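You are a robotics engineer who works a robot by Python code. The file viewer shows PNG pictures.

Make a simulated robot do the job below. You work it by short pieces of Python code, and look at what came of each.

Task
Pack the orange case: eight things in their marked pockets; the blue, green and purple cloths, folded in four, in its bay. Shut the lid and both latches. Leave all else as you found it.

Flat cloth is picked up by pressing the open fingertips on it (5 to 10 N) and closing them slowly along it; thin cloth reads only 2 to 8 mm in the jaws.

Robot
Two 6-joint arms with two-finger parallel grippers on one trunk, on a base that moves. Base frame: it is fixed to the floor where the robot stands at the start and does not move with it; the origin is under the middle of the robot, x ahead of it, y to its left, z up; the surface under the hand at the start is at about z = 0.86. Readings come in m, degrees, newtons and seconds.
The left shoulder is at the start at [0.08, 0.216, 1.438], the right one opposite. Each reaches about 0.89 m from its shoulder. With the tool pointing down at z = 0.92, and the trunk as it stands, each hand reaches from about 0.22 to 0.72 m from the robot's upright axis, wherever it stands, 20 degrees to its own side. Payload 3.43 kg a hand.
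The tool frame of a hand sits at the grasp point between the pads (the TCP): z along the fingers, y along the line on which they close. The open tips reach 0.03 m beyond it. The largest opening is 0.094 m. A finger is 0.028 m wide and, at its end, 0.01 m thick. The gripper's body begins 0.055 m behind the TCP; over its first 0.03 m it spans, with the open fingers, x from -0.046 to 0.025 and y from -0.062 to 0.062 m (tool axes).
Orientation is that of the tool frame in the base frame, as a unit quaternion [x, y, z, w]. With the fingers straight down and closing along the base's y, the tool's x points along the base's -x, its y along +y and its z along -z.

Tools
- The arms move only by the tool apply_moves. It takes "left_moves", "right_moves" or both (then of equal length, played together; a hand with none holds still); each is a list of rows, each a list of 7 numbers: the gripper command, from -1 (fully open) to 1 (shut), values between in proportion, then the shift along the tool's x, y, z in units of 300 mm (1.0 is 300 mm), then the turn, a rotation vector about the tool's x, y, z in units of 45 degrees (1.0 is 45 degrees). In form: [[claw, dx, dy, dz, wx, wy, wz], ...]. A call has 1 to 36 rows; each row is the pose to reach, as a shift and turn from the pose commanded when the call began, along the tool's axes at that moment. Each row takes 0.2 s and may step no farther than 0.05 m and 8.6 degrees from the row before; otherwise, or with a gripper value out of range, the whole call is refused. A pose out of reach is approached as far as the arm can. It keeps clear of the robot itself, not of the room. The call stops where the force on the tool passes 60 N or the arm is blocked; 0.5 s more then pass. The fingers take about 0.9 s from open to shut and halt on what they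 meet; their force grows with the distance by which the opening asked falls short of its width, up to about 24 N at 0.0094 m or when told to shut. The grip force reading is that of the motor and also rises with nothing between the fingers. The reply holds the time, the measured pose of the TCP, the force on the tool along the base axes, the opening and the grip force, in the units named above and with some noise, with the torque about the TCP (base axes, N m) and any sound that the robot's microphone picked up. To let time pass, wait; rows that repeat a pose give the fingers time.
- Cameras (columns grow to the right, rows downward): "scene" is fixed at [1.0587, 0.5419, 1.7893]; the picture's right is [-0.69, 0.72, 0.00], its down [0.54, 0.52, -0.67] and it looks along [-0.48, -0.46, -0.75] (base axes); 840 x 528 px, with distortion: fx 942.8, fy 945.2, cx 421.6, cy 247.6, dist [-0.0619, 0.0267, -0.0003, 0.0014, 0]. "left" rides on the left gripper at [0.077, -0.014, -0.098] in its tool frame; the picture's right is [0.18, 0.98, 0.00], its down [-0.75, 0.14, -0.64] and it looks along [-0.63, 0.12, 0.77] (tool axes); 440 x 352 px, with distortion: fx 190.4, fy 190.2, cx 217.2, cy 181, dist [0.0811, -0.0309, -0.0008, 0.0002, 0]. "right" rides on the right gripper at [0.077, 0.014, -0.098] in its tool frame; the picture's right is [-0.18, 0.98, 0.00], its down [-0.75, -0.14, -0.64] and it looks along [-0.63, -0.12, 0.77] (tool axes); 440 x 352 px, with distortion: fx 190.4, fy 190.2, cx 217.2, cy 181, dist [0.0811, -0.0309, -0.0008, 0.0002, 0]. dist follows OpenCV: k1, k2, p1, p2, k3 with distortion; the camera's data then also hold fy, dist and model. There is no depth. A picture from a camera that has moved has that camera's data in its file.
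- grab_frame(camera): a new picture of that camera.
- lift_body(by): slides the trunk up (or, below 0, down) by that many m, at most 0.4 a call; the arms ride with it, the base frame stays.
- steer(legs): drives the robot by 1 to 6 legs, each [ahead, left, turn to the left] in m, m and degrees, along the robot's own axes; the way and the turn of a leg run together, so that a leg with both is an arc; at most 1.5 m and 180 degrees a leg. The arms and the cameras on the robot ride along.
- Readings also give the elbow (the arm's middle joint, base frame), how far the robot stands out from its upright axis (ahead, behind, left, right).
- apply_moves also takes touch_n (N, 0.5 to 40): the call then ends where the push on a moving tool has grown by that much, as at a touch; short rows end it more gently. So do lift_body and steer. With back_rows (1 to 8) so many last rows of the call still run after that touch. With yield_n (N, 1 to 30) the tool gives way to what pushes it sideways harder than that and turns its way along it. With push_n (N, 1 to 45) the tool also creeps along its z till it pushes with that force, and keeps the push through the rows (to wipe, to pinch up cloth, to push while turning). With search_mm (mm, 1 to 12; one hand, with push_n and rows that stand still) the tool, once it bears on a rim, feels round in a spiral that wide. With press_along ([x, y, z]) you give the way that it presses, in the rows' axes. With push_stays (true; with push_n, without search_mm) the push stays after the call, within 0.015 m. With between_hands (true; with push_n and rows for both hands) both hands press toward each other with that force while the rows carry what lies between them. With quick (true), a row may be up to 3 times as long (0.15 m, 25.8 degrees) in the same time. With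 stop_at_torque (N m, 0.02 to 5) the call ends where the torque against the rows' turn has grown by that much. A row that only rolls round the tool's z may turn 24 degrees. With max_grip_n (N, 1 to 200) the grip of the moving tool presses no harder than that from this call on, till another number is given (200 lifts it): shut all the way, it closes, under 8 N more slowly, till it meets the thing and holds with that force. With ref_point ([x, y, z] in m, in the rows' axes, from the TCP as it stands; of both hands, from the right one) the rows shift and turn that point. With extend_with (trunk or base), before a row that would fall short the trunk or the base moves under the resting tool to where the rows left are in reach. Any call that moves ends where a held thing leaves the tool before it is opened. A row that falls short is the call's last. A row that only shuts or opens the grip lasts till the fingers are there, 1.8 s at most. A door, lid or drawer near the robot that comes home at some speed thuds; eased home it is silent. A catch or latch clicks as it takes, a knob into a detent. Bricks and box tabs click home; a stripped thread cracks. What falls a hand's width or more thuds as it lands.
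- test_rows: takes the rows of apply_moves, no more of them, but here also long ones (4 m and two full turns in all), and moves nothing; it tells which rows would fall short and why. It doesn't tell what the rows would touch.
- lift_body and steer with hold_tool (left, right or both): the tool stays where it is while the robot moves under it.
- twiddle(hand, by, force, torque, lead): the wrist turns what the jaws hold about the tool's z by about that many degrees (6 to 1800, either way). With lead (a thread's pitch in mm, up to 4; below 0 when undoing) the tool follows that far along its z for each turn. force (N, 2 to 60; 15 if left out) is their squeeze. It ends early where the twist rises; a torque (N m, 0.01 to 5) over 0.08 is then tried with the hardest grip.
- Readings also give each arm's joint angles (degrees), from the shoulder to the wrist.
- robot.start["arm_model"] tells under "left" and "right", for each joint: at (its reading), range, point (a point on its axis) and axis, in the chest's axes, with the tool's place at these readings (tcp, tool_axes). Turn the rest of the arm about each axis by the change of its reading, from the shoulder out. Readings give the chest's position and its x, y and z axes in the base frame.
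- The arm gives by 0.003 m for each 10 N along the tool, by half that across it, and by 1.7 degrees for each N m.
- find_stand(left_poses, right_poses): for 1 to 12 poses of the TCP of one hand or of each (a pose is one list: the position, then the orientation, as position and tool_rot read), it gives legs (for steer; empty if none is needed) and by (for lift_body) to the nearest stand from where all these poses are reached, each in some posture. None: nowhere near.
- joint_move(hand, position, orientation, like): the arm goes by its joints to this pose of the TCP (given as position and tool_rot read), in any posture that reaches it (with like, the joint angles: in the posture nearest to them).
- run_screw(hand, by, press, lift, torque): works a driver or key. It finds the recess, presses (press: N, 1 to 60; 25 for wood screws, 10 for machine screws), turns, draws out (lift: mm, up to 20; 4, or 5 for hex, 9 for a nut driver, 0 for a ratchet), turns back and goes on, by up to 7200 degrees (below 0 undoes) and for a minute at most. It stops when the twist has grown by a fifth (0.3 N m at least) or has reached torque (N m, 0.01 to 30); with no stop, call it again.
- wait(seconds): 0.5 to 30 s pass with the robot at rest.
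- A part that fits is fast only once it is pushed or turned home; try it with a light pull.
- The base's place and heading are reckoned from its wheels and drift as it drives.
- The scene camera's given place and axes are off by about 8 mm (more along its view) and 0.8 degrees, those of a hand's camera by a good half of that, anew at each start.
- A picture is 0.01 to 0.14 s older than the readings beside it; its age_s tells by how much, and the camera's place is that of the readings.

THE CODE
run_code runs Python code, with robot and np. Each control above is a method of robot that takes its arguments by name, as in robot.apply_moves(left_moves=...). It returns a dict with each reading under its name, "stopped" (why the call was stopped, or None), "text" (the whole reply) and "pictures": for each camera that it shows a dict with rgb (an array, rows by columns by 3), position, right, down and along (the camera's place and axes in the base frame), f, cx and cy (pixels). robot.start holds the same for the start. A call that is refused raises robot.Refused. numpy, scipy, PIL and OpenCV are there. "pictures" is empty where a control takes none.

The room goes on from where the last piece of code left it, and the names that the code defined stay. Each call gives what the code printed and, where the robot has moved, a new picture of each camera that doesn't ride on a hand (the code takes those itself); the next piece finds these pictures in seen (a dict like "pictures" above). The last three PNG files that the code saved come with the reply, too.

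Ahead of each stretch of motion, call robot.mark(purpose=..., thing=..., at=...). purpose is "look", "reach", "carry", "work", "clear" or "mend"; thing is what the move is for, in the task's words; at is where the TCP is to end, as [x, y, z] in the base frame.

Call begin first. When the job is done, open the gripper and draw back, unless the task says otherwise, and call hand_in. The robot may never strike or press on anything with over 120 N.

Request:
begin()

```text
The code runs in /workdir/runs/start0.
time: 0.0
left_position: [0.5568, 0.361, 1.0202]
left_tool_rot: [0.0, 1.0, 0.0, 0.0]
left_contact_force: [0.0, 0.0, 0.0]
left_moment: [0.0, 0.0, 0.0]
left_opening: 0.094
left_grip_force: 0.1
left_joint angles: [17.0, 26.2, 0.0, 87.9, 0.0, -114.1, -16.9]
left_elbow: [0.265, 0.272, 1.13]
right_position: [0.5581, -0.1436, 1.0188]
right_tool_rot: [0.0, 1.0, 0.0, 0.002]
right_contact_force: [0.0, 0.0, 0.0]
right_moment: [0.0, 0.0, 0.0]
right_opening: 0.094
right_grip_force: 0.1
right_joint angles: [-8.6, 23.7, 0.0, 91.6, 0.0, -115.2, 8.6]
right_elbow: [0.258, -0.189, 1.122]
trunk travel left (down, up): [-0.77, 0.07]
robot x, y, heading: [0.0011, -0.0039, -0.0]
stands out: [0.61, 0.33, 0.42, 0.3]
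chest position: [0.0004, 0.0001, 1.4382]
chest axes: [[1.0, 0.0, -0.0003], [0.0, 1.0, 0.0], [0.0003, 0.0, 1.0]]
at 0 s; pictures: scene
```

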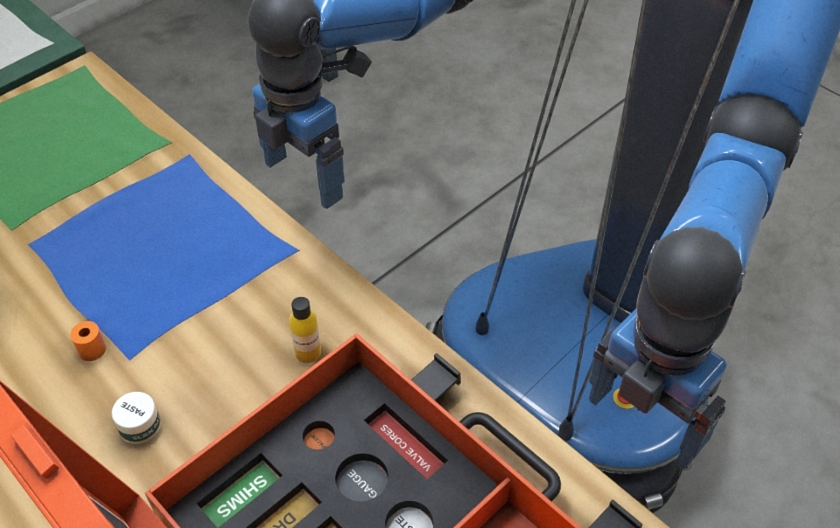

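```python
from PIL import Image
import cv2, json
print(robot.start.keys())
print(robot.start['arm_model'])
def save(p,name,s=2):
    im=Image.fromarray(p['rgb']); im=im.resize((im.width*s,im.height*s),Image.LANCZOS); im.save(name)
L=robot.grab_frame(camera='left'); R=robot.grab_frame(camera='right')
print(L.keys()); print({k:v for k,v in L['pictures']['left'].items() if k!='rgb'})
save(L['pictures']['left'],'l.png');save(R['pictures']['right'],'r.png')
S=robot.grab_frame(camera='scene')['pictures']['scene']; save(S,'s.png')
print({k:v for k,v in S.items() if k!='rgb'})
```

```text
dict_keys(['stopped', 'text', 'time', 'left_position', 'left_tool_rot', 'left_contact_force', 'left_moment', 'left_opening', 'left_grip_force', 'left_joint angles', 'left_elbow', 'right_position', 'right_tool_rot', 'right_contact_force', 'right_moment', 'right_opening', 'right_grip_force', 'right_joint angles', 'right_elbow', 'trunk travel left (down, up)', 'robot x, y, heading', 'stands out', 'chest position', 'chest axes', 'pictures', 'arm_model'])
{'left': {'at': [16.97, 26.2, 0.0, 87.92, 0.02, -114.11, -16.95], 'range': [[-107.0, 107.0], [-66.0, 124.0], [0.0, 0.0], [2.0, 147.0], [-164.0, 164.0], [-115.0, 115.0], [-172.0, 172.0]], 'point': [[0.0796, 0.2156, 0.1021], [0.0796, 0.2156, 0.0002], [0.1256, 0.2296, -0.0973], [0.2645, 0.272, -0.3086], [0.3677, 0.3035, -0.3008], [0.5562, 0.361, -0.2125], [0.5562, 0.361, -0.2825]], 'axis': [[-0.0003, 0.0, 1.0], [0.2919, -0.9564, 0.0], [0.0, 0.0, 0.0], [0.2919, -0.9564, 0.0], [-0.8728, -0.2664, -0.4089], [0.2917, -0.9565, 0.0004], [-0.0006, 0.0003, 1.0]], 'slides': [False, False, False, False, False, False, False], 'tcp': [0.5563, 0.3609, -0.4175], 'tool_axes': [[-1.0, -0.0002, -0.0006], [-0.0002, 1.0, -0.0003], [0.0006, -0.0003, -1.0]]}, 'right': {'at':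 [-8.57, 23.73, 0.0, 91.65, 0.0, -115.17, 8.59], 'range': [[-107.0, 107.0], [-66.0, 124.0], [0.0, 0.0], [2.0, 147.0], [-164.0, 164.0], [-115.0, 115.0], [-172.0, 172.0]], 'point': [[0.0796, -0.2157, 0.1021], [0.0796, -0.2157, 0.0002], [0.1229, -0.2092, -0.0993], [0.2574, -0.1889, -0.3166], [0.3639, -0.1729, -0.3065], [0.5568, -0.1438, -0.2139], [0.5571, -0.1438, -0.2839]], 'axis': [[0.0003, 0.0, -1.0], [0.1489, -0.9888, 0.0], [0.0, 0.0, 0.0], [0.1489, -0.9888, 0.0], [0.8933, 0.1345, 0.4288], [0.149, -0.9888, -0.0001], [0.0039, 0.0007, -1.0]], 'slides': [False, False, False, False, False, False, False], 'tcp': [0.5576, -0.1437, -0.4189], 'tool_axes': [[-1.0, 0.0004, -0.0039], [0.0004, 1.0, 0.0007], [0.0039, 0.0007, -1.0]]}}
dict_keys(['stopped', 'text', 'taken', 'pictures'])
{'position': array([0.4802, 0.3467, 1.1184]), 'right': array([-1.849e-01,  9.828e-01,  5.000e-04]), 'down': array([0.7537, 0.1415, 0.6418]), 'along': array([ 0.6306,  0.1191, -0.7669]), 'f': 190.4, 'cx': 217.2, 'cy': 181.0, 'fy': 190.2, 'dist': array([ 0.0811, -0.0309, -0.0008,  0.0002,  0.    ]), 'model': 'radial', 'age_s': 0.045}
{'position': array([1.0587, 0.5419, 1.7893]), 'right': array([-0.6916,  0.7222,  0.    ]), 'down': array([ 0.5391,  0.5162, -0.6655]), 'along': array([-0.4807, -0.4603, -0.7464]), 'f': 942.8, 'cx': 421.6, 'cy': 247.6, 'fy': 945.2, 'dist': array([-0.0619,  0.0267, -0.0003,  0.0014,  0.    ]), 'model': 'radial', 'age_s': 0.028}
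at 0 s; pictures: l.png, r.png, s.png
```

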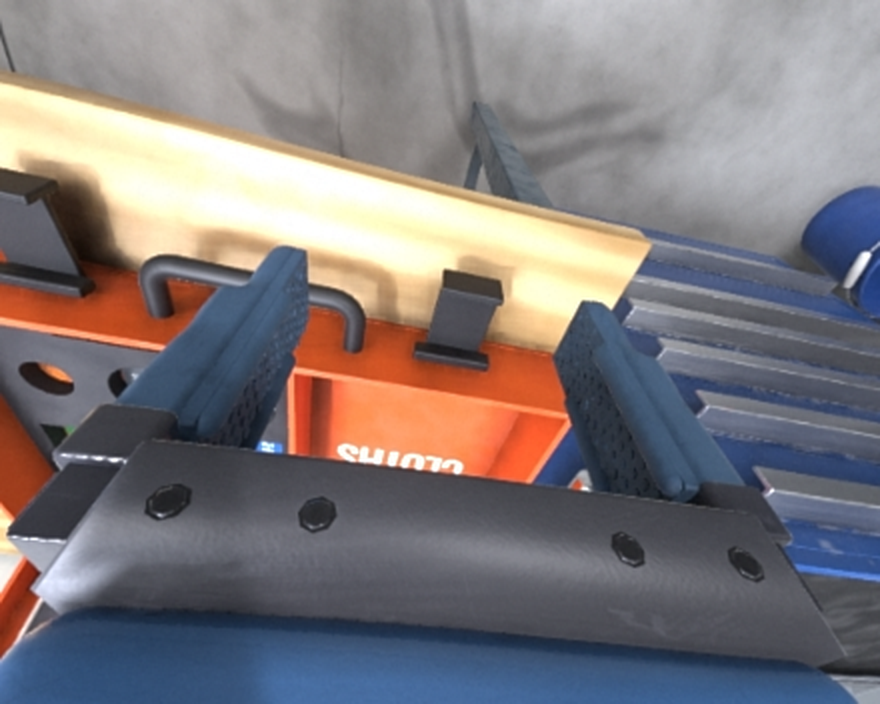

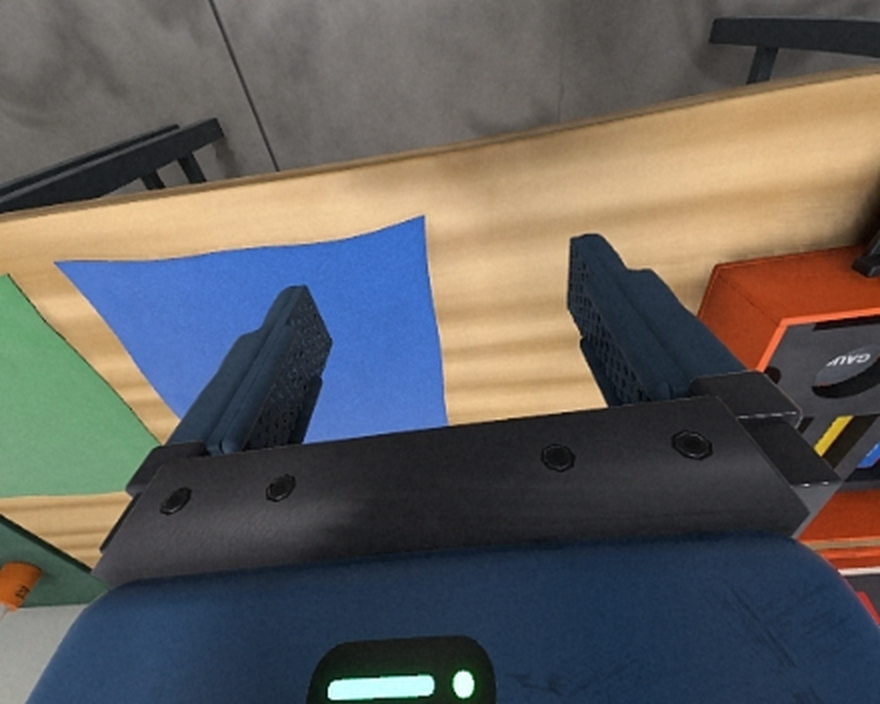

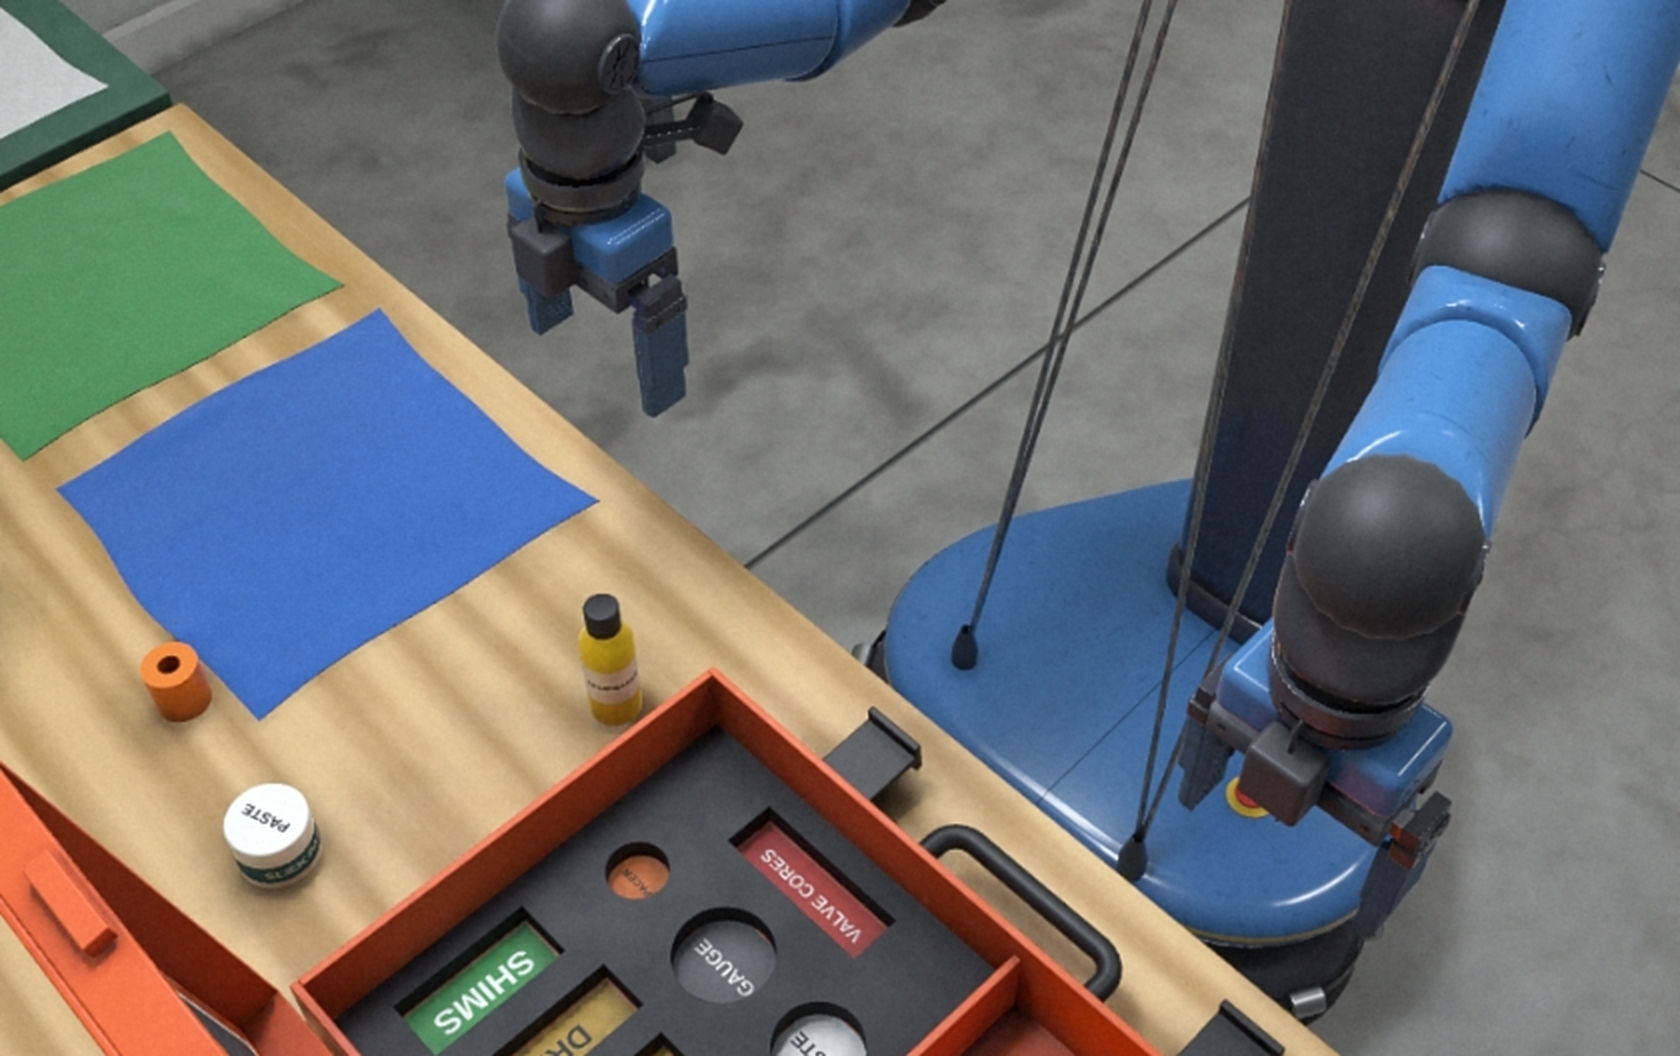

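```python
from scipy.spatial.transform import Rotation as Rot, Slerp
np.set_printoptions(precision=4,suppress=True)
def Kd(p):
    return np.array([[p['f'],0,p['cx']],[0,p.get('fy',p['f']),p['cy']],[0,0,1.]]),np.array(p['dist'],float)
def axes(p):
    A=np.array([p['right'],p['down'],p['along']],float).T
    u,s,vt=np.linalg.svd(A); return u@vt
def ray(p,u,v):
    K,d=Kd(p)
    n=cv2.undistortPointsIter(np.array([[[u,v]]],float),K,d,None,None,(cv2.TERM_CRITERIA_COUNT|cv2.TERM_CRITERIA_EPS,100,1e-9))[0,0]
    r=axes(p)@np.array([n[0],n[1],1.]); return r/np.linalg.norm(r)
def hit(p,u,v,z=0.86):
    r=ray(p,u,v); o=np.array(p['position'],float); return o+r*(z-o[2])/r[2]
def proj(p,X):
    X=np.atleast_2d(np.array(X,float)); K,d=Kd(p)
    c=(X-np.array(p['position']))@axes(p)
    return cv2.projectPoints(c.reshape(-1,1,3),np.zeros(3),np.zeros(3),K,d)[0].reshape(-1,2)
def tri(obs):
    A=np.zeros((3,3));b=np.zeros(3)
    for p,u,v in obs:
        r=ray(p,u,v);M=np.eye(3)-np.outer(r,r);A+=M;b+=M@np.array(p['position'])
    X=np.linalg.solve(A,b)
    return X,[float(np.linalg.norm(np.cross(X-np.array(p['position']),ray(p,u,v)))) for p,u,v in obs]
def ortho(p,x0,x1,y0,y1,z=0.86,res=0.001,name=None,grid=0.05):
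    # top view: up = +x, left = +y
    xs=np.arange(x1,x0,-res); ys=np.arange(y1,y0,-res)
    XX,YY=np.meshgrid(xs,ys,indexing='ij')
    P=np.stack([XX.ravel(),YY.ravel(),np.full(XX.size,z)],1)
    c=(P-np.array(p['position']))@axes(p); K,d=Kd(p)
    zc=np.maximum(c[:,2],1e-3); a=c[:,0]/zc;b=c[:,1]/zc; r2=a*a+b*b
    f=1+d[0]*r2+d[1]*r2*r2
    u=K[0,0]*(a*f+2*d[2]*a*b+d[3]*(r2+2*a*a))+K[0,2]; v=K[1,1]*(b*f+d[2]*(r2+2*b*b)+2*d[3]*a*b)+K[1,2]
    bad=(c[:,2]<0.01)|(r2>2.6); u[bad]=-10
    im=cv2.remap(p['rgb'],u.reshape(XX.shape).astype(np.float32),v.reshape(XX.shape).astype(np.float32),cv2.INTER_CUBIC)
    im=np.ascontiguousarray(im)
    if name:
        o=im.copy()
        if grid:
            for x in np.arange(np.ceil(x0/grid)*grid,x1,grid):
                r=int(round((x1-x)/res)); cv2.line(o,(0,r),(o.shape[1],r),(255,255,255),1); 
            for y in np.arange(np.ceil(y0/grid)*grid,y1,grid):
                cc=int(round((y1-y)/res)); cv2.line(o,(cc,0),(cc,o.shape[0]),(255,255,255),1)
            o=cv2.addWeighted(o,0.3,im,0.7,0)
            for x in np.arange(np.ceil(x0/grid)*grid,x1,grid):
                r=int(round((x1-x)/res)); cv2.putText(o,'%.2f'%x,(2,r-2),0,0.4,(0,255,255),1)
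            for y in np.arange(np.ceil(y0/grid)*grid,y1,grid):
                cc=int(round((y1-y)/res)); cv2.putText(o,'%.2f'%y,(cc+2,12),0,0.4,(0,255,255),1)
        Image.fromarray(o).save(name)
    return im
L0=L['pictures']['left'];R0=R['pictures']['right'];S0=S
print('blue corner',tri([(S0,599/2,501/2),(R0,424/2,215/2)]))
print('blue corner2',tri([(S0,380/2,309/2),(R0,55/2,262/2)]))
print('green corner',tri([(S0,344/2,286/2),(R0,8/2,274/2)]))
print('case corner',tri([(S0,713/2,669/2),(R0,783/2,320/2)]))
ortho(S0,0.35,1.15,-0.85,0.5,name='o.png')
```

```text
blue corner (array([ 0.57  , -0.1531,  0.849 ]), [0.001030317939067128, 0.001030317939067011])
blue corner2 (array([ 0.5569, -0.4131,  0.8526]), [0.003949026892030879, 0.003949026892030647])
green corner (array([ 0.5597, -0.4537,  0.852 ]), [0.0039201247916439775, 0.0039201247916441926])
case corner (array([0.6473, 0.046 , 0.9231]), [0.0005122128071992498, 0.000512212807199111])
at 0 s; pictures: o.png
```

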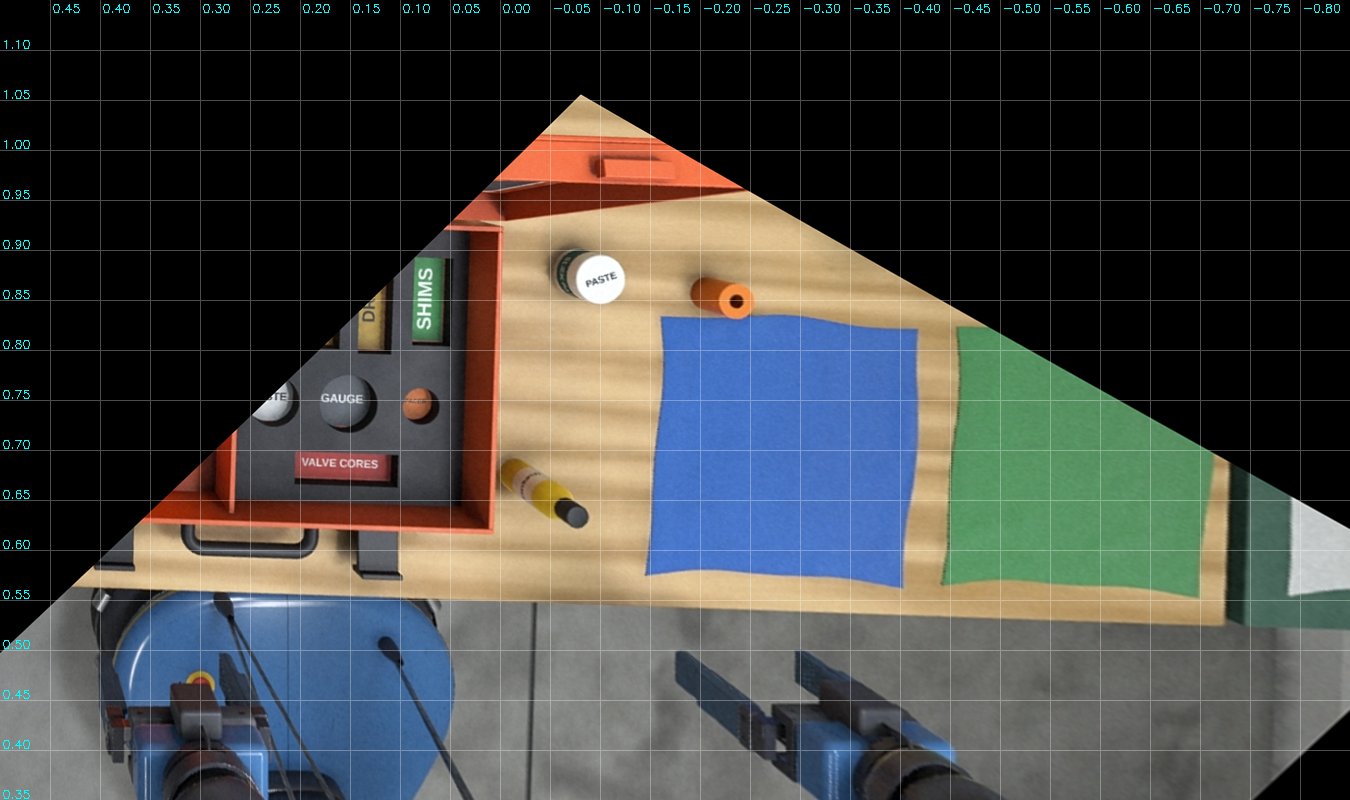

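```python
ST={'last':robot.start,'grip':{'left':-1.0,'right':-1.0}}
def upd(r):
    if 'left_position' in r: ST['last']=r
    return r
def pose(h):
    r=ST['last']; return np.array(r[h+'_position'],float),Rot.from_quat(r[h+'_tool_rot'])
DOWN=Rot.from_quat([0,1,0,0])
def ori(yaw=0,tilt=0,roll=0,tdir=None):
    # fingers down, turned by yaw about z; tilt>0 swings the fingertips toward heading tdir (default: yaw)
    if tdir is None: tdir=yaw
    ax=np.array([np.sin(np.radians(tdir)),-np.cos(np.radians(tdir)),0])
    return Rot.from_rotvec(ax*np.radians(tilt))*Rot.from_euler('z',yaw,degrees=True)*DOWN*Rot.from_euler('x',roll,degrees=True)
def gcmd(w): return float(np.clip(1-2*w/0.094,-1,1))
def torow(p0,R0_,p,Rr,g):
    return [float(g)]+list(R0_.inv().apply(p-p0)/0.3)+list((R0_.inv()*Rr).as_rotvec()/np.radians(45))
def path(h,wps,step=0.04,astep=7.5):
    # wps: (pos, rot or None, grip or None[, min rows]) -> list of (p,R,g)
    p,Rr=pose(h); g=ST['grip'][h]; out=[]
    for w in wps:
        p1=p if w[0] is None else np.array(w[0],float); R1=Rr if len(w)<2 or w[1] is None else w[1]; g1=g if len(w)<3 or w[2] is None else w[2]
        rv=(Rr.inv()*R1).as_rotvec()
        n=max(1,int(np.ceil(np.linalg.norm(p1-p)/step-1e-6)),int(np.ceil(np.degrees(np.linalg.norm(rv))/astep-1e-6)),w[3] if len(w)>3 else 1)
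        for i in range(1,n+1):
            t=i/n; out.append((p+(p1-p)*t,Rr*Rot.from_rotvec(rv*t),g+(g1-g)*t))
        p,Rr,g=p1,R1,g1
    return out
def rows(h,pl):
    p0,R0_=pose(h); return [torow(p0,R0_,*x) for x in pl]
def brief(r,hs=('left','right')):
    s='t=%s stopped=%s'%(r.get('time'),r.get('stopped'))
    for h in hs: s+='\n %s p=%s q=%s F=%s open=%s gf=%s j=%s'%(h,r[h+'_position'],r[h+'_tool_rot'],r[h+'_contact_force'],r[h+'_opening'],r[h+'_grip_force'],r[h+'_joint angles'])
    known=('time','left_','right_','trunk','robot x','stands','chest')
    for l in r['text'].split('\n'):
        if l and not l.startswith(known): s+='\n  >'+l
    print(s)
def test(left=None,right=None):
    kw={}
    if left is not None: kw['left_moves']=rows('left',left)
    if right is not None: kw['right_moves']=rows('right',right)
    print(robot.test_rows(**kw)['text'])
def play(left=None,right=None,quiet=False,**kw):
    pls={h:list(pl) for h,pl in (('left',left),('right',right)) if pl is not None}
    n=max(len(v) for v in pls.values())
    for h in pls: pls[h]+= [pls[h][-1]]*(n-len(pls[h]))
    k=int(np.ceil(n/36)); per=int(np.ceil(n/k))
    for i in range(0,n,per):
        a={h+'_moves':rows(h,pls[h][i:i+per]) for h in pls}
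        r=upd(robot.apply_moves(**a,**kw))
        for h in pls: ST['grip'][h]=pls[h][min(i+per,n)-1][2]
        if r['stopped']: break
    if not quiet: brief(r,tuple(pls))
    return r
def go(h,wps,step=0.04,astep=7.5,**kw): return play(**{h:path(h,wps,step,astep)},**kw)
PICS={}
def snap(cam,key=None,s=2,name=None):
    p=robot.grab_frame(camera=cam)['pictures'][cam]
    if key: PICS[key]=p
    if name: save(p,name,s)
    return p
def crop(p,u0,v0,u1,v1,s=6,name='c.png'):
    im=Image.fromarray(p['rgb'][v0:v1,u0:u1]).resize(((u1-u0)*s,(v1-v0)*s),Image.BICUBIC); im.save(name)
pl=path('left',[([0.56,0.40,1.27],ori(20,25))]); pr=path('right',[([0.56,-0.40,1.27],ori(-25,25))])
test(left=pl);test(right=pr)
crop(L0,260,190,440,352,5,'c1.png');crop(R0,0,220,120,352,6,'c2.png');crop(S0,270,280,340,380,8,'c3.png')
```

```text
left hand would fall short: row 1, 2, 3, 4, 5, 6, 7 (row 1: joint 5 at its end (1 is at the shoulder); short by 0.021 m and 2.0 degrees; no clear posture reaches the last pose from here; it does with the base -0.141 m ahead and 0.141 to the left; it does with the tool turned by [25.0, -13.0, 9.0] degrees about the base axes; with extend_with the robot looks for a place from which the rows are in reach)
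right hand would fall short: row 1, 2, 3, 4, 5, 6, 7, 8, 9 (row 1: joint 5 at its end (1 is at the shoulder); short by 0.036 m and 3.0 degrees; no clear posture reaches the last pose from here; it does with the base -0.141 m ahead and 0.141 to the left; it does with the tool turned by [8.0, -27.0, 9.0] degrees about the base axes; with extend_with the robot looks for a place from which the rows are in reach)
at 0 s; pictures: scene, c1.png, c2.png, c3.png
```

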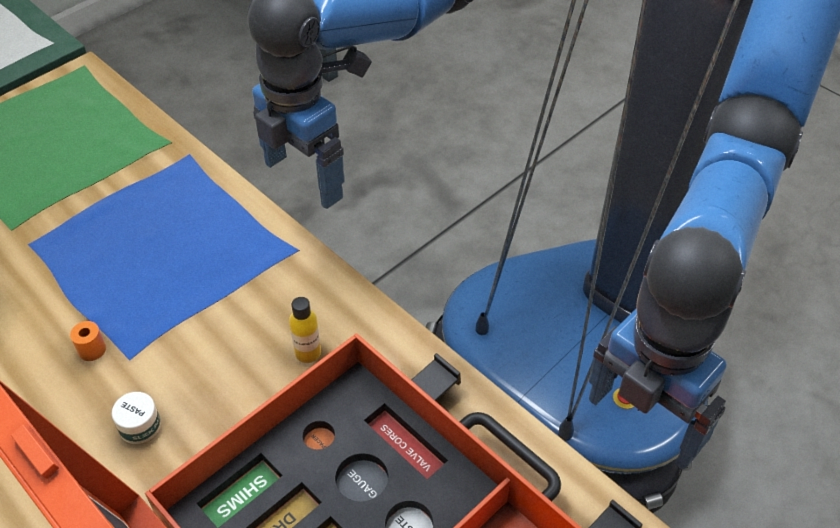

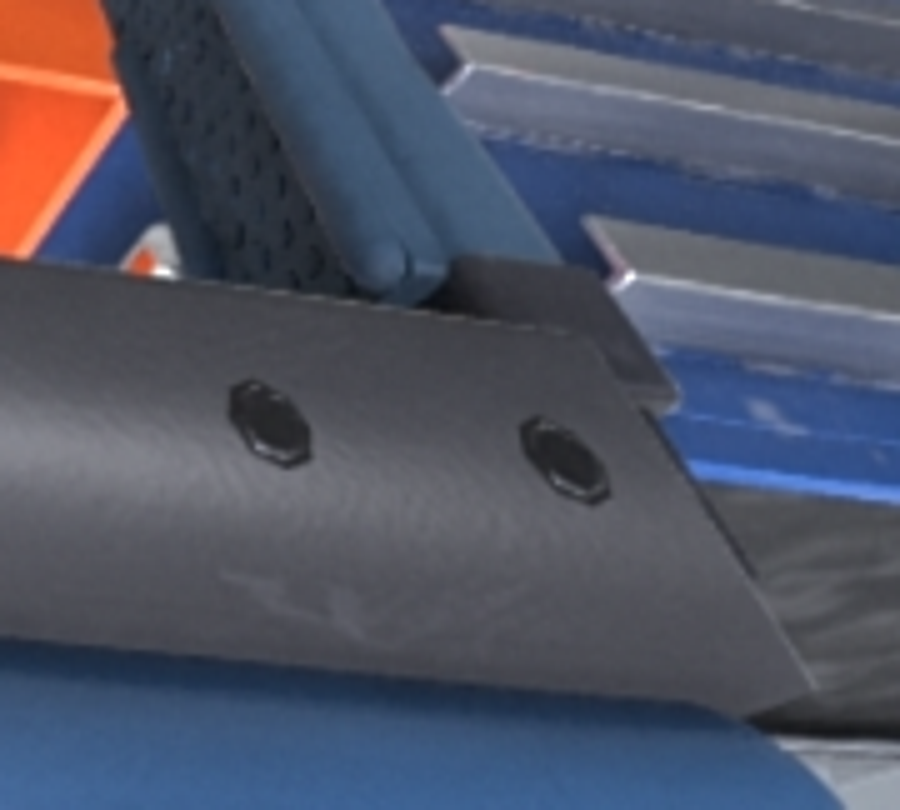

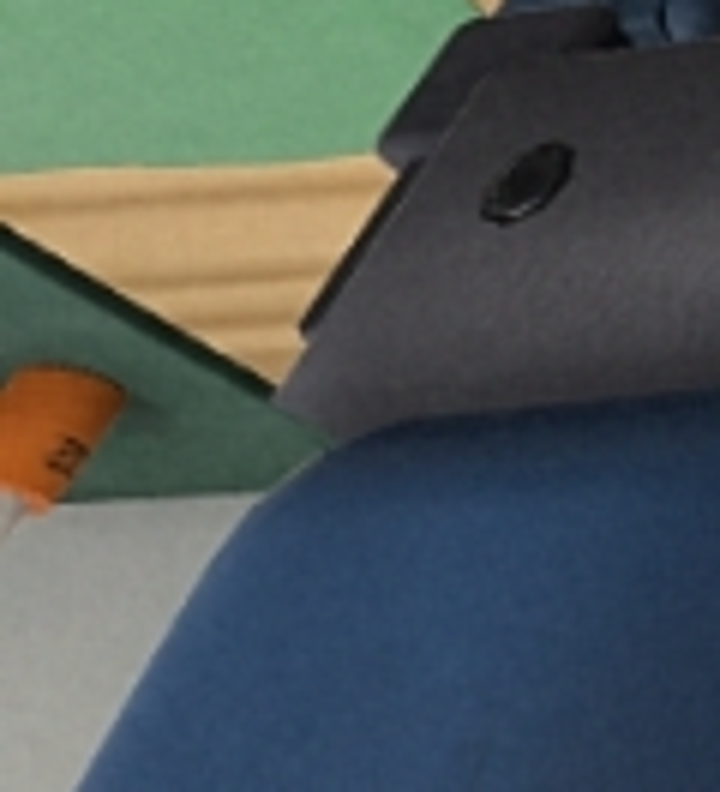

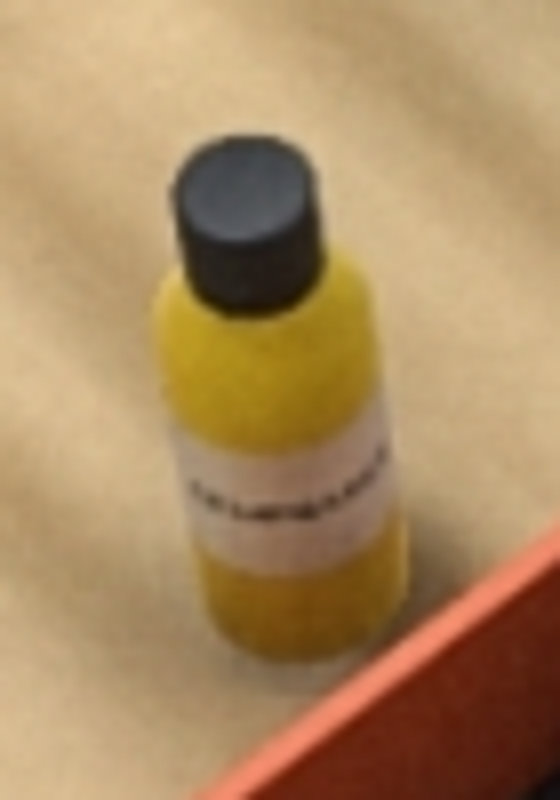

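```python
from scipy.optimize import least_squares
AM=robot.start['arm_model']
def fk_chest(h,q,pts=False):
    m=AM[h]; Rr=np.eye(3); t=np.zeros(3); P=[]
    for i in range(7):
        a=np.array(m['axis'][i]); p=np.array(m['point'][i]); P.append(Rr@p+t)
        if not a.any(): continue
        Ri=cv2.Rodrigues(a/np.linalg.norm(a)*np.radians(q[i]-m['at'][i]))[0]
        t=t+Rr@(p-Ri@p); Rr=Rr@Ri
    out=(Rr@np.array(m['tcp'])+t, Rr@np.array(m['tool_axes']).T)
    return out+(P,) if pts else out
def chest(base=None,z=None):
    r=ST['last']; c=np.array(r['chest position'],float); A=np.array(r['chest axes'],float).T
    if base is not None:
        c=np.array([base[0],base[1],c[2]]); A=Rot.from_euler('z',base[2],degrees=True).as_matrix()
    if z is not None: c[2]=z
    return c,A
IDX=[0,1,3,4,5,6]
def ik(h,p,Rr,q0=None,base=None,z=None):
    c,A=chest(base,z); pc=A.T@(np.array(p)-c); Rc=A.T@Rr.as_matrix()
    q=np.array(ST['last'][h+'_joint angles'] if q0 is None else q0,float)
    rg=np.array(AM[h]['range'])[IDX]
    def f(x):
        qq=q.copy(); qq[IDX]=x; a,b=fk_chest(h,qq)
        return np.r_[a-pc,0.2*Rot.from_matrix(b@Rc.T).as_rotvec()]
    s=least_squares(f,np.clip(q[IDX],rg[:,0]+1e-3,rg[:,1]-1e-3),bounds=(rg[:,0],rg[:,1]),x_scale=50,max_nfev=60)
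    q[IDX]=s.x; return q,float(np.linalg.norm(s.fun))
def chk(h,pl,base=None,z=None,q0=None,verbose=False):
    q=q0; Q=[];E=[]
    for p,Rr,g in pl:
        q,e=ik(h,p,Rr,q,base,z); Q.append(q.copy());E.append(e)
        if verbose: print(np.round(p,3),np.round(q),round(e,4))
    Q=np.array(Q); print(h,'rows',len(pl),'max err %.4f at'%max(E),int(np.argmax(E)),'qmin',np.round(Q.min(0)),'qmax',np.round(Q.max(0)))
    return Q[-1]
for x,z,t in [(0.56,1.2,30),(0.56,1.2,40),(0.56,1.27,45),(0.6,1.27,40),(0.62,1.2,25),(0.5,1.25,45),(0.5,1.3,55)]:
    print(x,z,t,ik('left',[x,0.40,z],ori(20,t)))
for r_ in (0.3,0.4,0.5,0.6,0.7,0.75,0.8):
    print(r_,[ (round(ik('left',[r_,0.216,z],ori(0))[0][5]),round(ik('left',[r_,0.216,z],ori(0))[1],3)) for z in (0.88,0.95,1.0,1.05,1.1)])
```

```text
0.56 1.2 30 (array([  21.2657,   27.5771,    0.    ,  118.0037,    0.7018, -115.    ,
         -0.7898]), 0.0024658212847148715)
0.56 1.2 40 (array([  21.3605,   22.2248,    0.    ,  123.11  ,    0.9033, -105.3424,
         -0.7999]), 9.323084402818542e-13)
0.56 1.27 45 (array([  21.41  ,   28.9211,    0.    ,  127.3715,    1.0668, -111.2992,
         -0.6052]), 1.0972167089562007e-08)
0.6 1.27 40 (array([  19.3727,   35.1666,    0.    ,  117.017 ,   -0.4386, -112.1862,
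          0.319 ]), 2.7571704703041518e-14)
0.62 1.2 25 (array([  18.6449,   36.9139,    0.    ,  101.9775,   -0.6292, -113.8977,
          0.976 ]), 5.9062498177996785e-15)
0.5 1.25 45 (array([  25.4085,   20.8554,    0.    ,  137.7042,    4.1688, -113.6328,
         -2.1519]), 4.1257643670743905e-12)
0.5 1.3 55 (array([  25.835 ,   23.0489,    0.    ,  142.4527,    5.0993, -110.5678,
         -1.5538]), 3.7607064662448406e-07)
0.3 [(-96, 0.0), (-109, 0.0), (-115, 0.011), (-115, 0.036), (-115, 0.069)]
0.4 [(-99, 0.0), (-111, 0.0), (-115, 0.016), (-115, 0.043), (-115, 0.07)]
0.5 [(-96, 0.0), (-108, 0.0), (-115, 0.006), (-115, 0.035), (-115, 0.062)]
0.6 [(-87, 0.0), (-100, 0.0), (-109, 0.0), (-115, 0.005), (-115, 0.034)]
0.7 [(-62, 0.022), (-77, 0.0), (-91, 0.0), (-101, 0.0), (-108, 0.0)]
0.75 [(-57, 0.056), (-67, 0.032), (-73, 0.018), (-80, 0.008), (-89, 0.0)]
0.8 [(-53, 0.091), (-61, 0.067), (-67, 0.053), (-73, 0.042), (-79, 0.034)]
at 0 s; pictures: none, as the robot has not moved
```

```python
pl=path('left',[([0.565,0.34,1.07],ori(3,16)),([0.55,0.30,1.19],ori(8,33))],step=0.045,astep=8)
pr=path('right',[([0.565,-0.22,1.07],ori(-8,16)),([0.52,-0.42,1.19],ori(-28,33))],step=0.045,astep=8)
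chk('left',pl);chk('right',pr)
robot.mark(purpose='look',thing='the case, the eight things and the cloths',at=[0.55,0.30,1.19])
play(left=pl,right=pr)
L1=snap('left','L1',3,'l.png');R1=snap('right','R1',3,'r.png')
```

```text
left rows 6 max err 0.0000 at 5 qmin [  11.   20.    0.   94.    1. -115.  -15.] qmax [  17.   24.    0.  127.    4. -110.   -2.]
right rows 9 max err 0.0000 at 8 qmin [  -6.   18.    0.   98.   -4. -114.    2.] qmax [  24.   22.    0.  125.   -1. -111.    8.]
t=2.5 stopped=None
 left p=[0.55, 0.3004, 1.1896] q=[-0.066, 0.956, 0.018, 0.284] F=[-1.4, -0.6, -2.5] open=0.094 gf=0.0 j=[11.0, 21.0, 0.0, 126.7, 2.0, -114.6, -1.7]
 right p=[0.5203, -0.4202, 1.1897] q=[0.232, 0.931, -0.066, 0.274] F=[0.4, -0.6, -1.4] open=0.094 gf=0.1 j=[24.2, 22.1, 0.0, 124.9, -2.0, -114.3, 2.4]
  >left joints allow a turn about the tool's z of: [170.0, -170.0]
  >right joints allow a turn about the tool's z of: [170.0, -170.0]
at 2 s; pictures: scene, l.png, r.png
```

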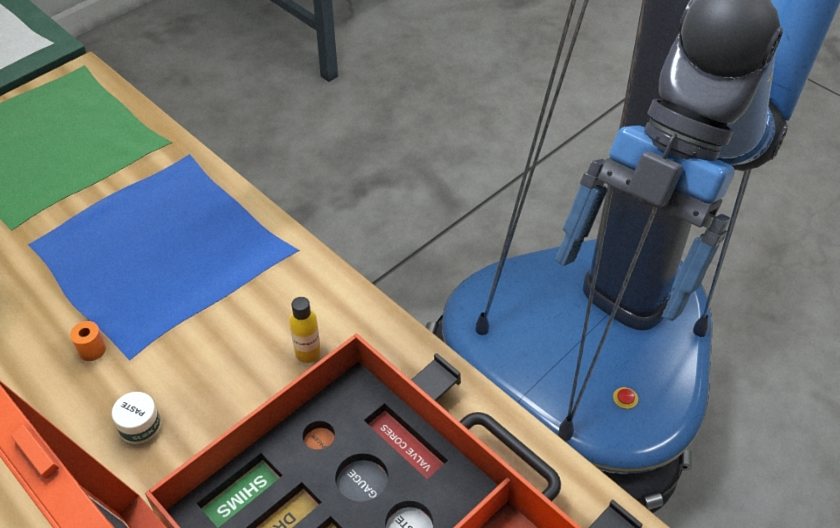

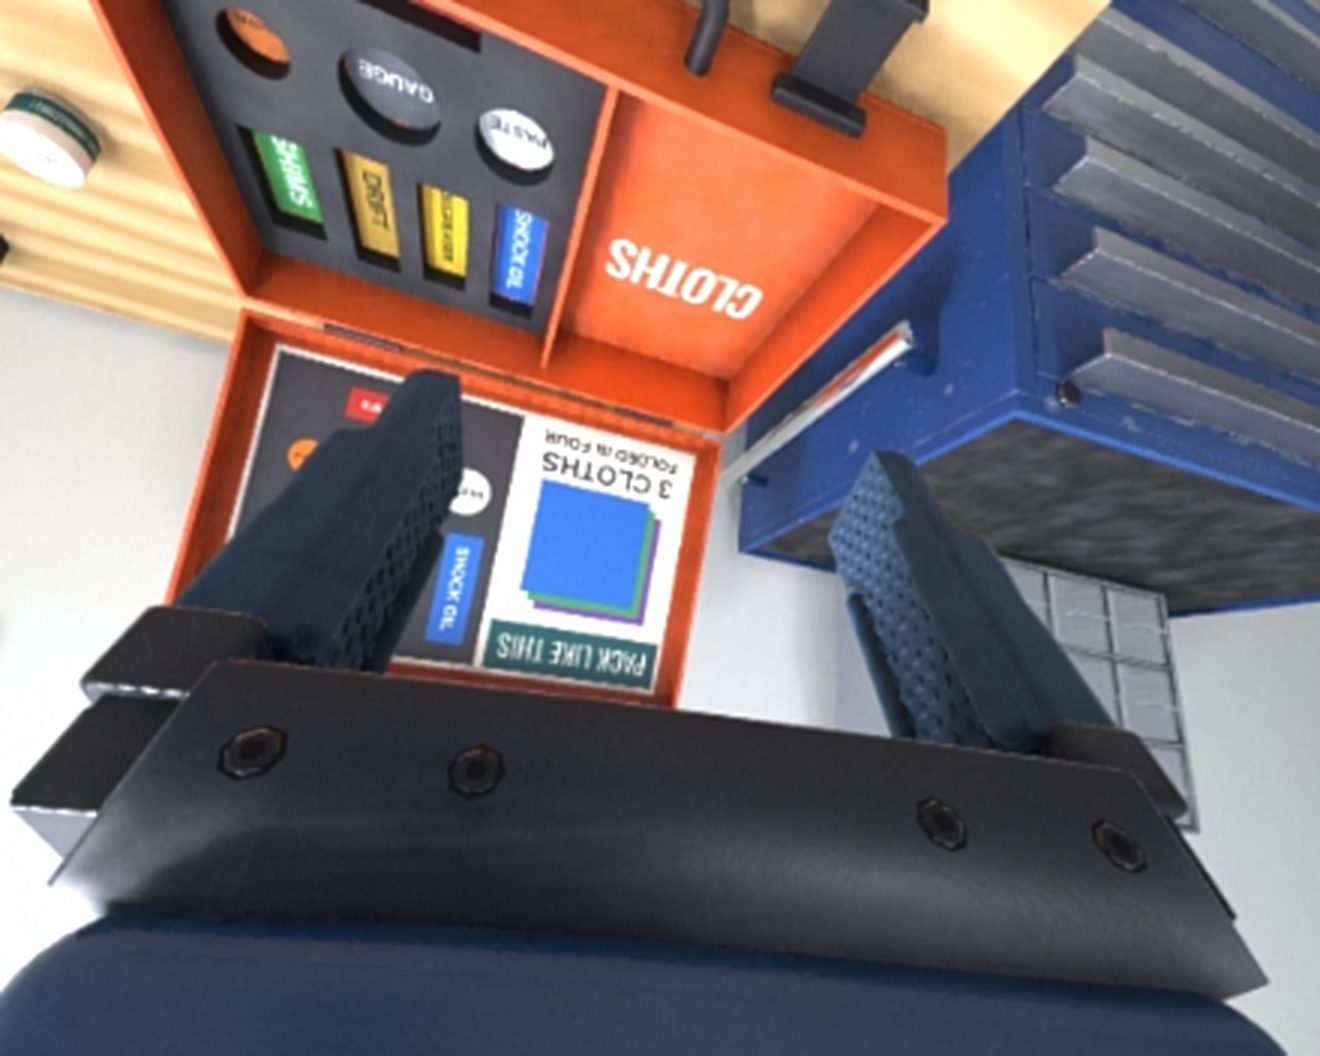

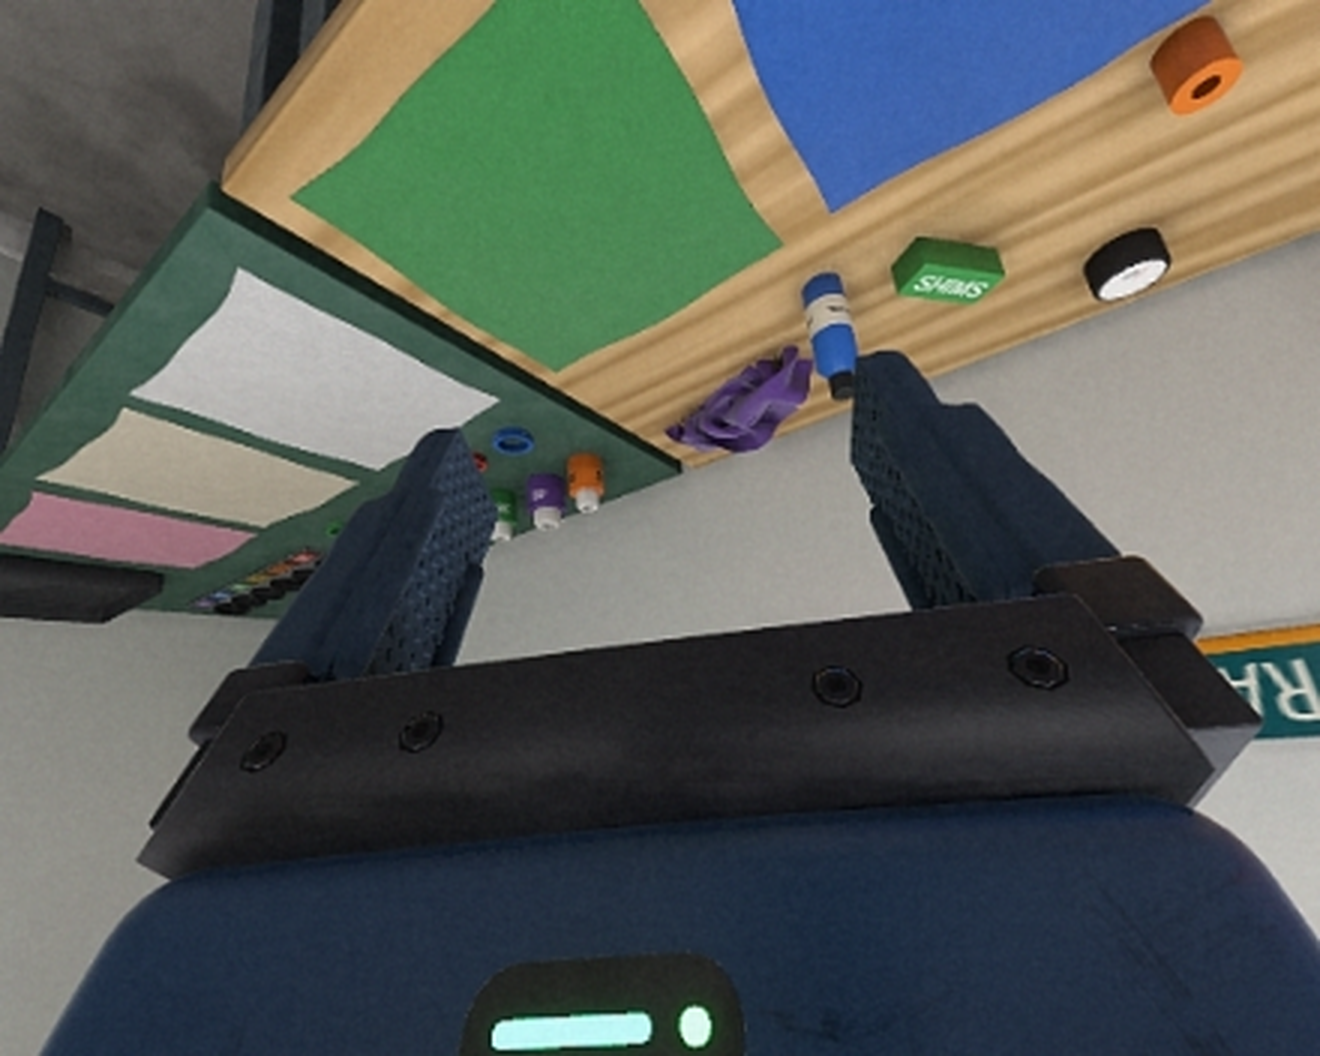

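```python
ortho(R1,0.45,1.35,-1.3,0.1,name='o1.png',res=0.001)
ortho(L1,0.5,1.35,-0.4,0.6,z=0.86,name='o2.png')
S1=seen['scene']
a=S0['rgb'][380:455,100:175];b=S1['rgb'][380:455,100:175]
Image.fromarray(np.hstack([a,b])).resize((1200,600),Image.BICUBIC).save('c.png')
```

```text
at 2 s; pictures: o1.png, o2.png, c.png
```

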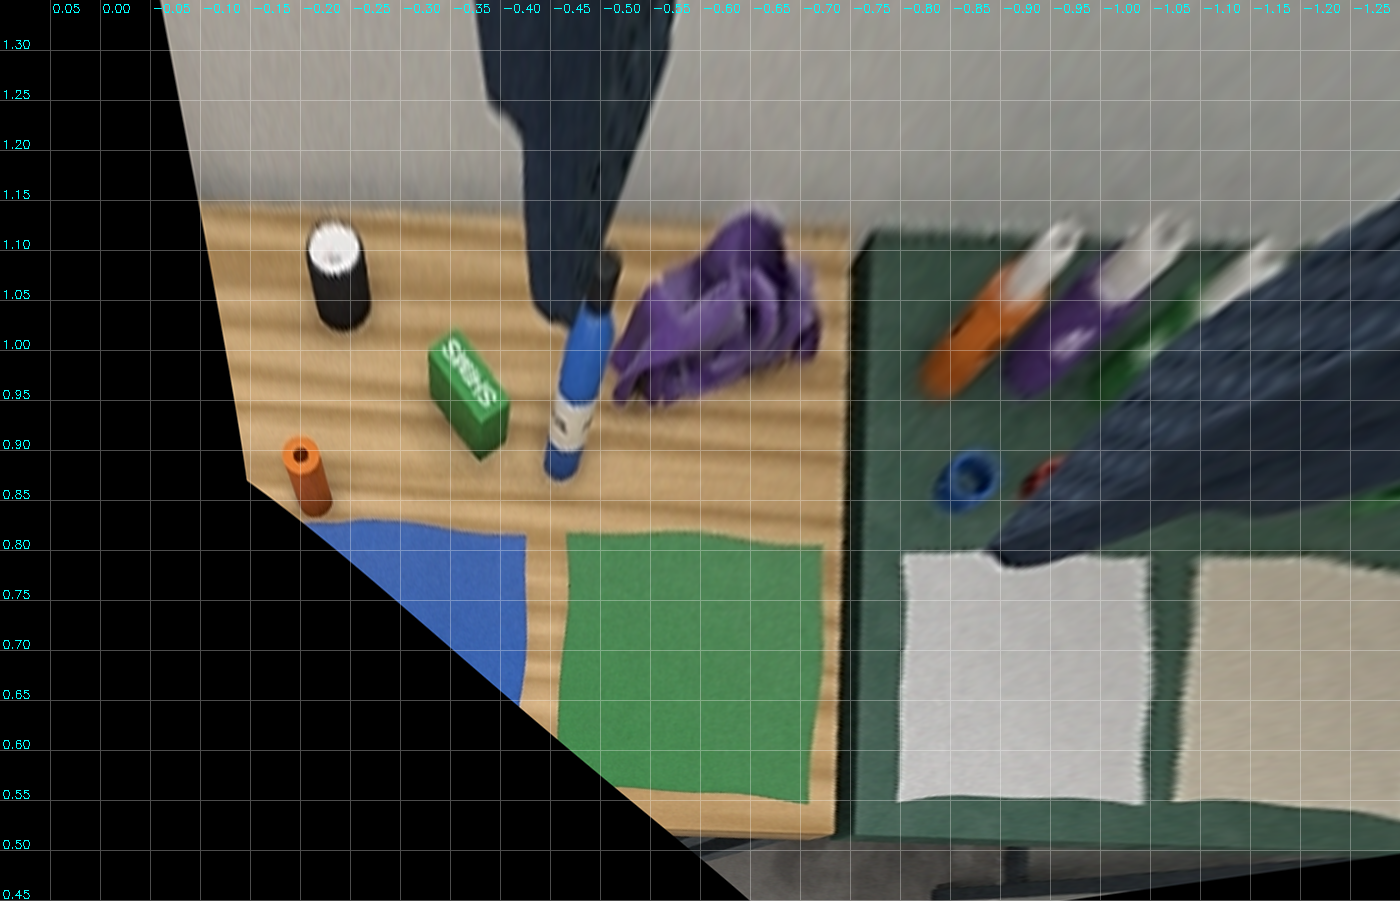

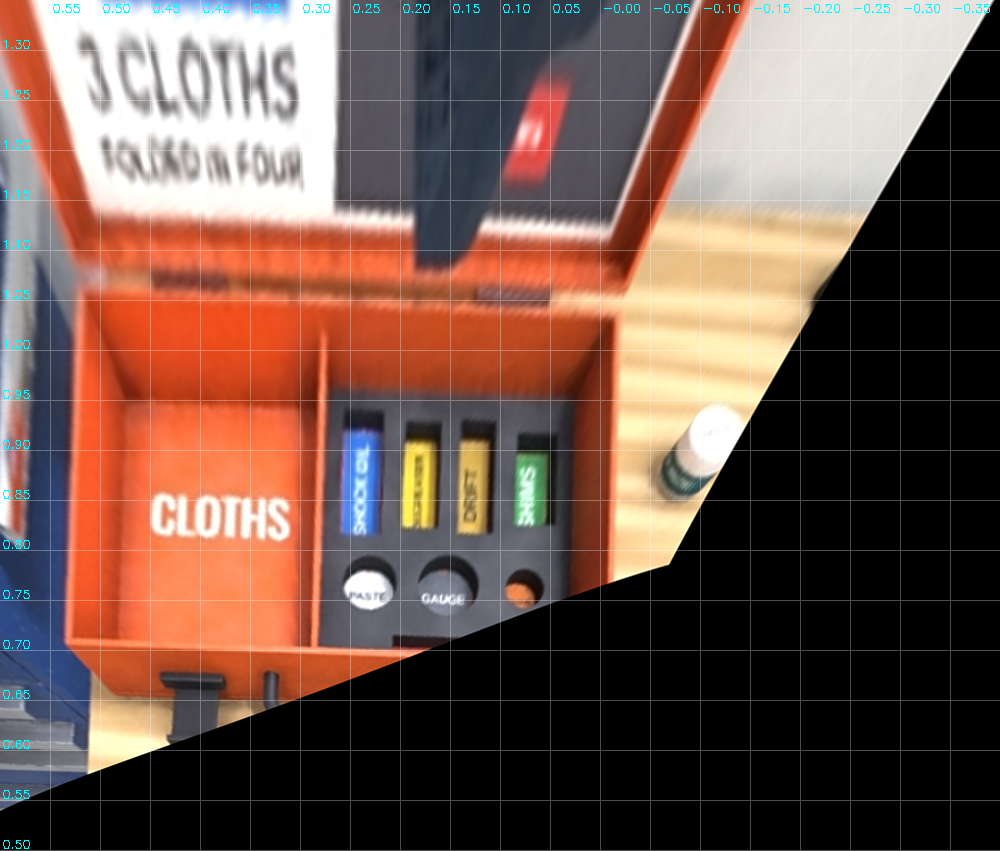

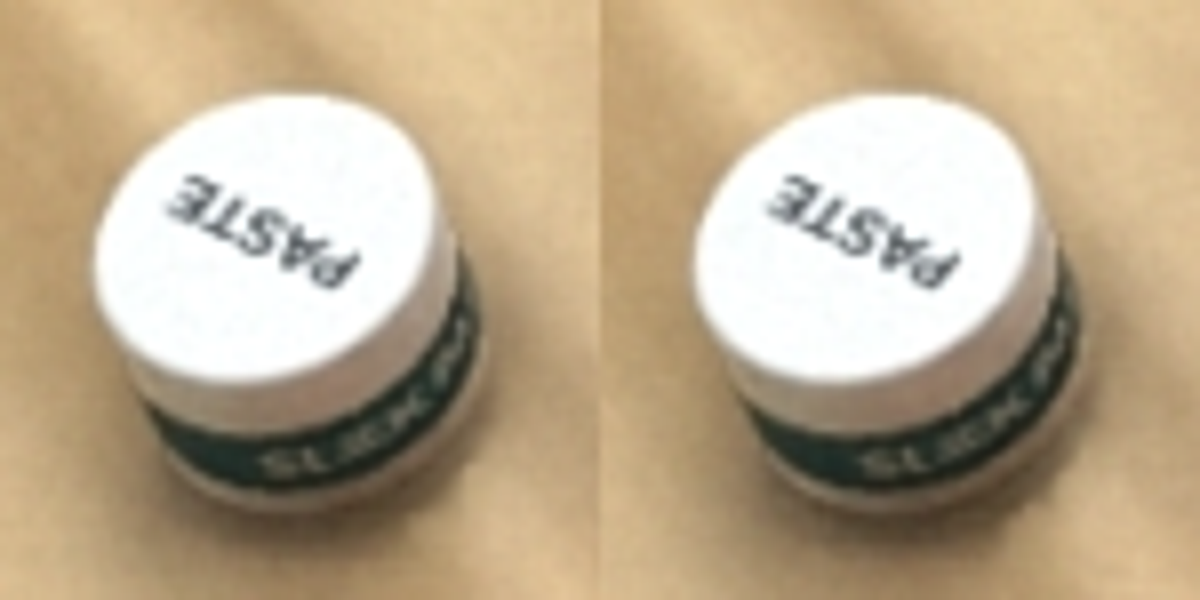

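```python
def cropr(p,u0,v0,u1,v1,s=6,name='c.png'):
    im=Image.fromarray(p['rgb'][v0:v1,u0:u1]).resize(((u1-u0)*s,(v1-v0)*s),Image.BICUBIC).rotate(180); im.save(name)
cropr(L1,50,100,250,240,6,'c1.png'); cropr(R1,0,60,230,220,6,'c2.png'); cropr(L1,230,0,440,290,4,'c3.png')
```

```text
at 2 s; pictures: c1.png, c2.png, c3.png
```

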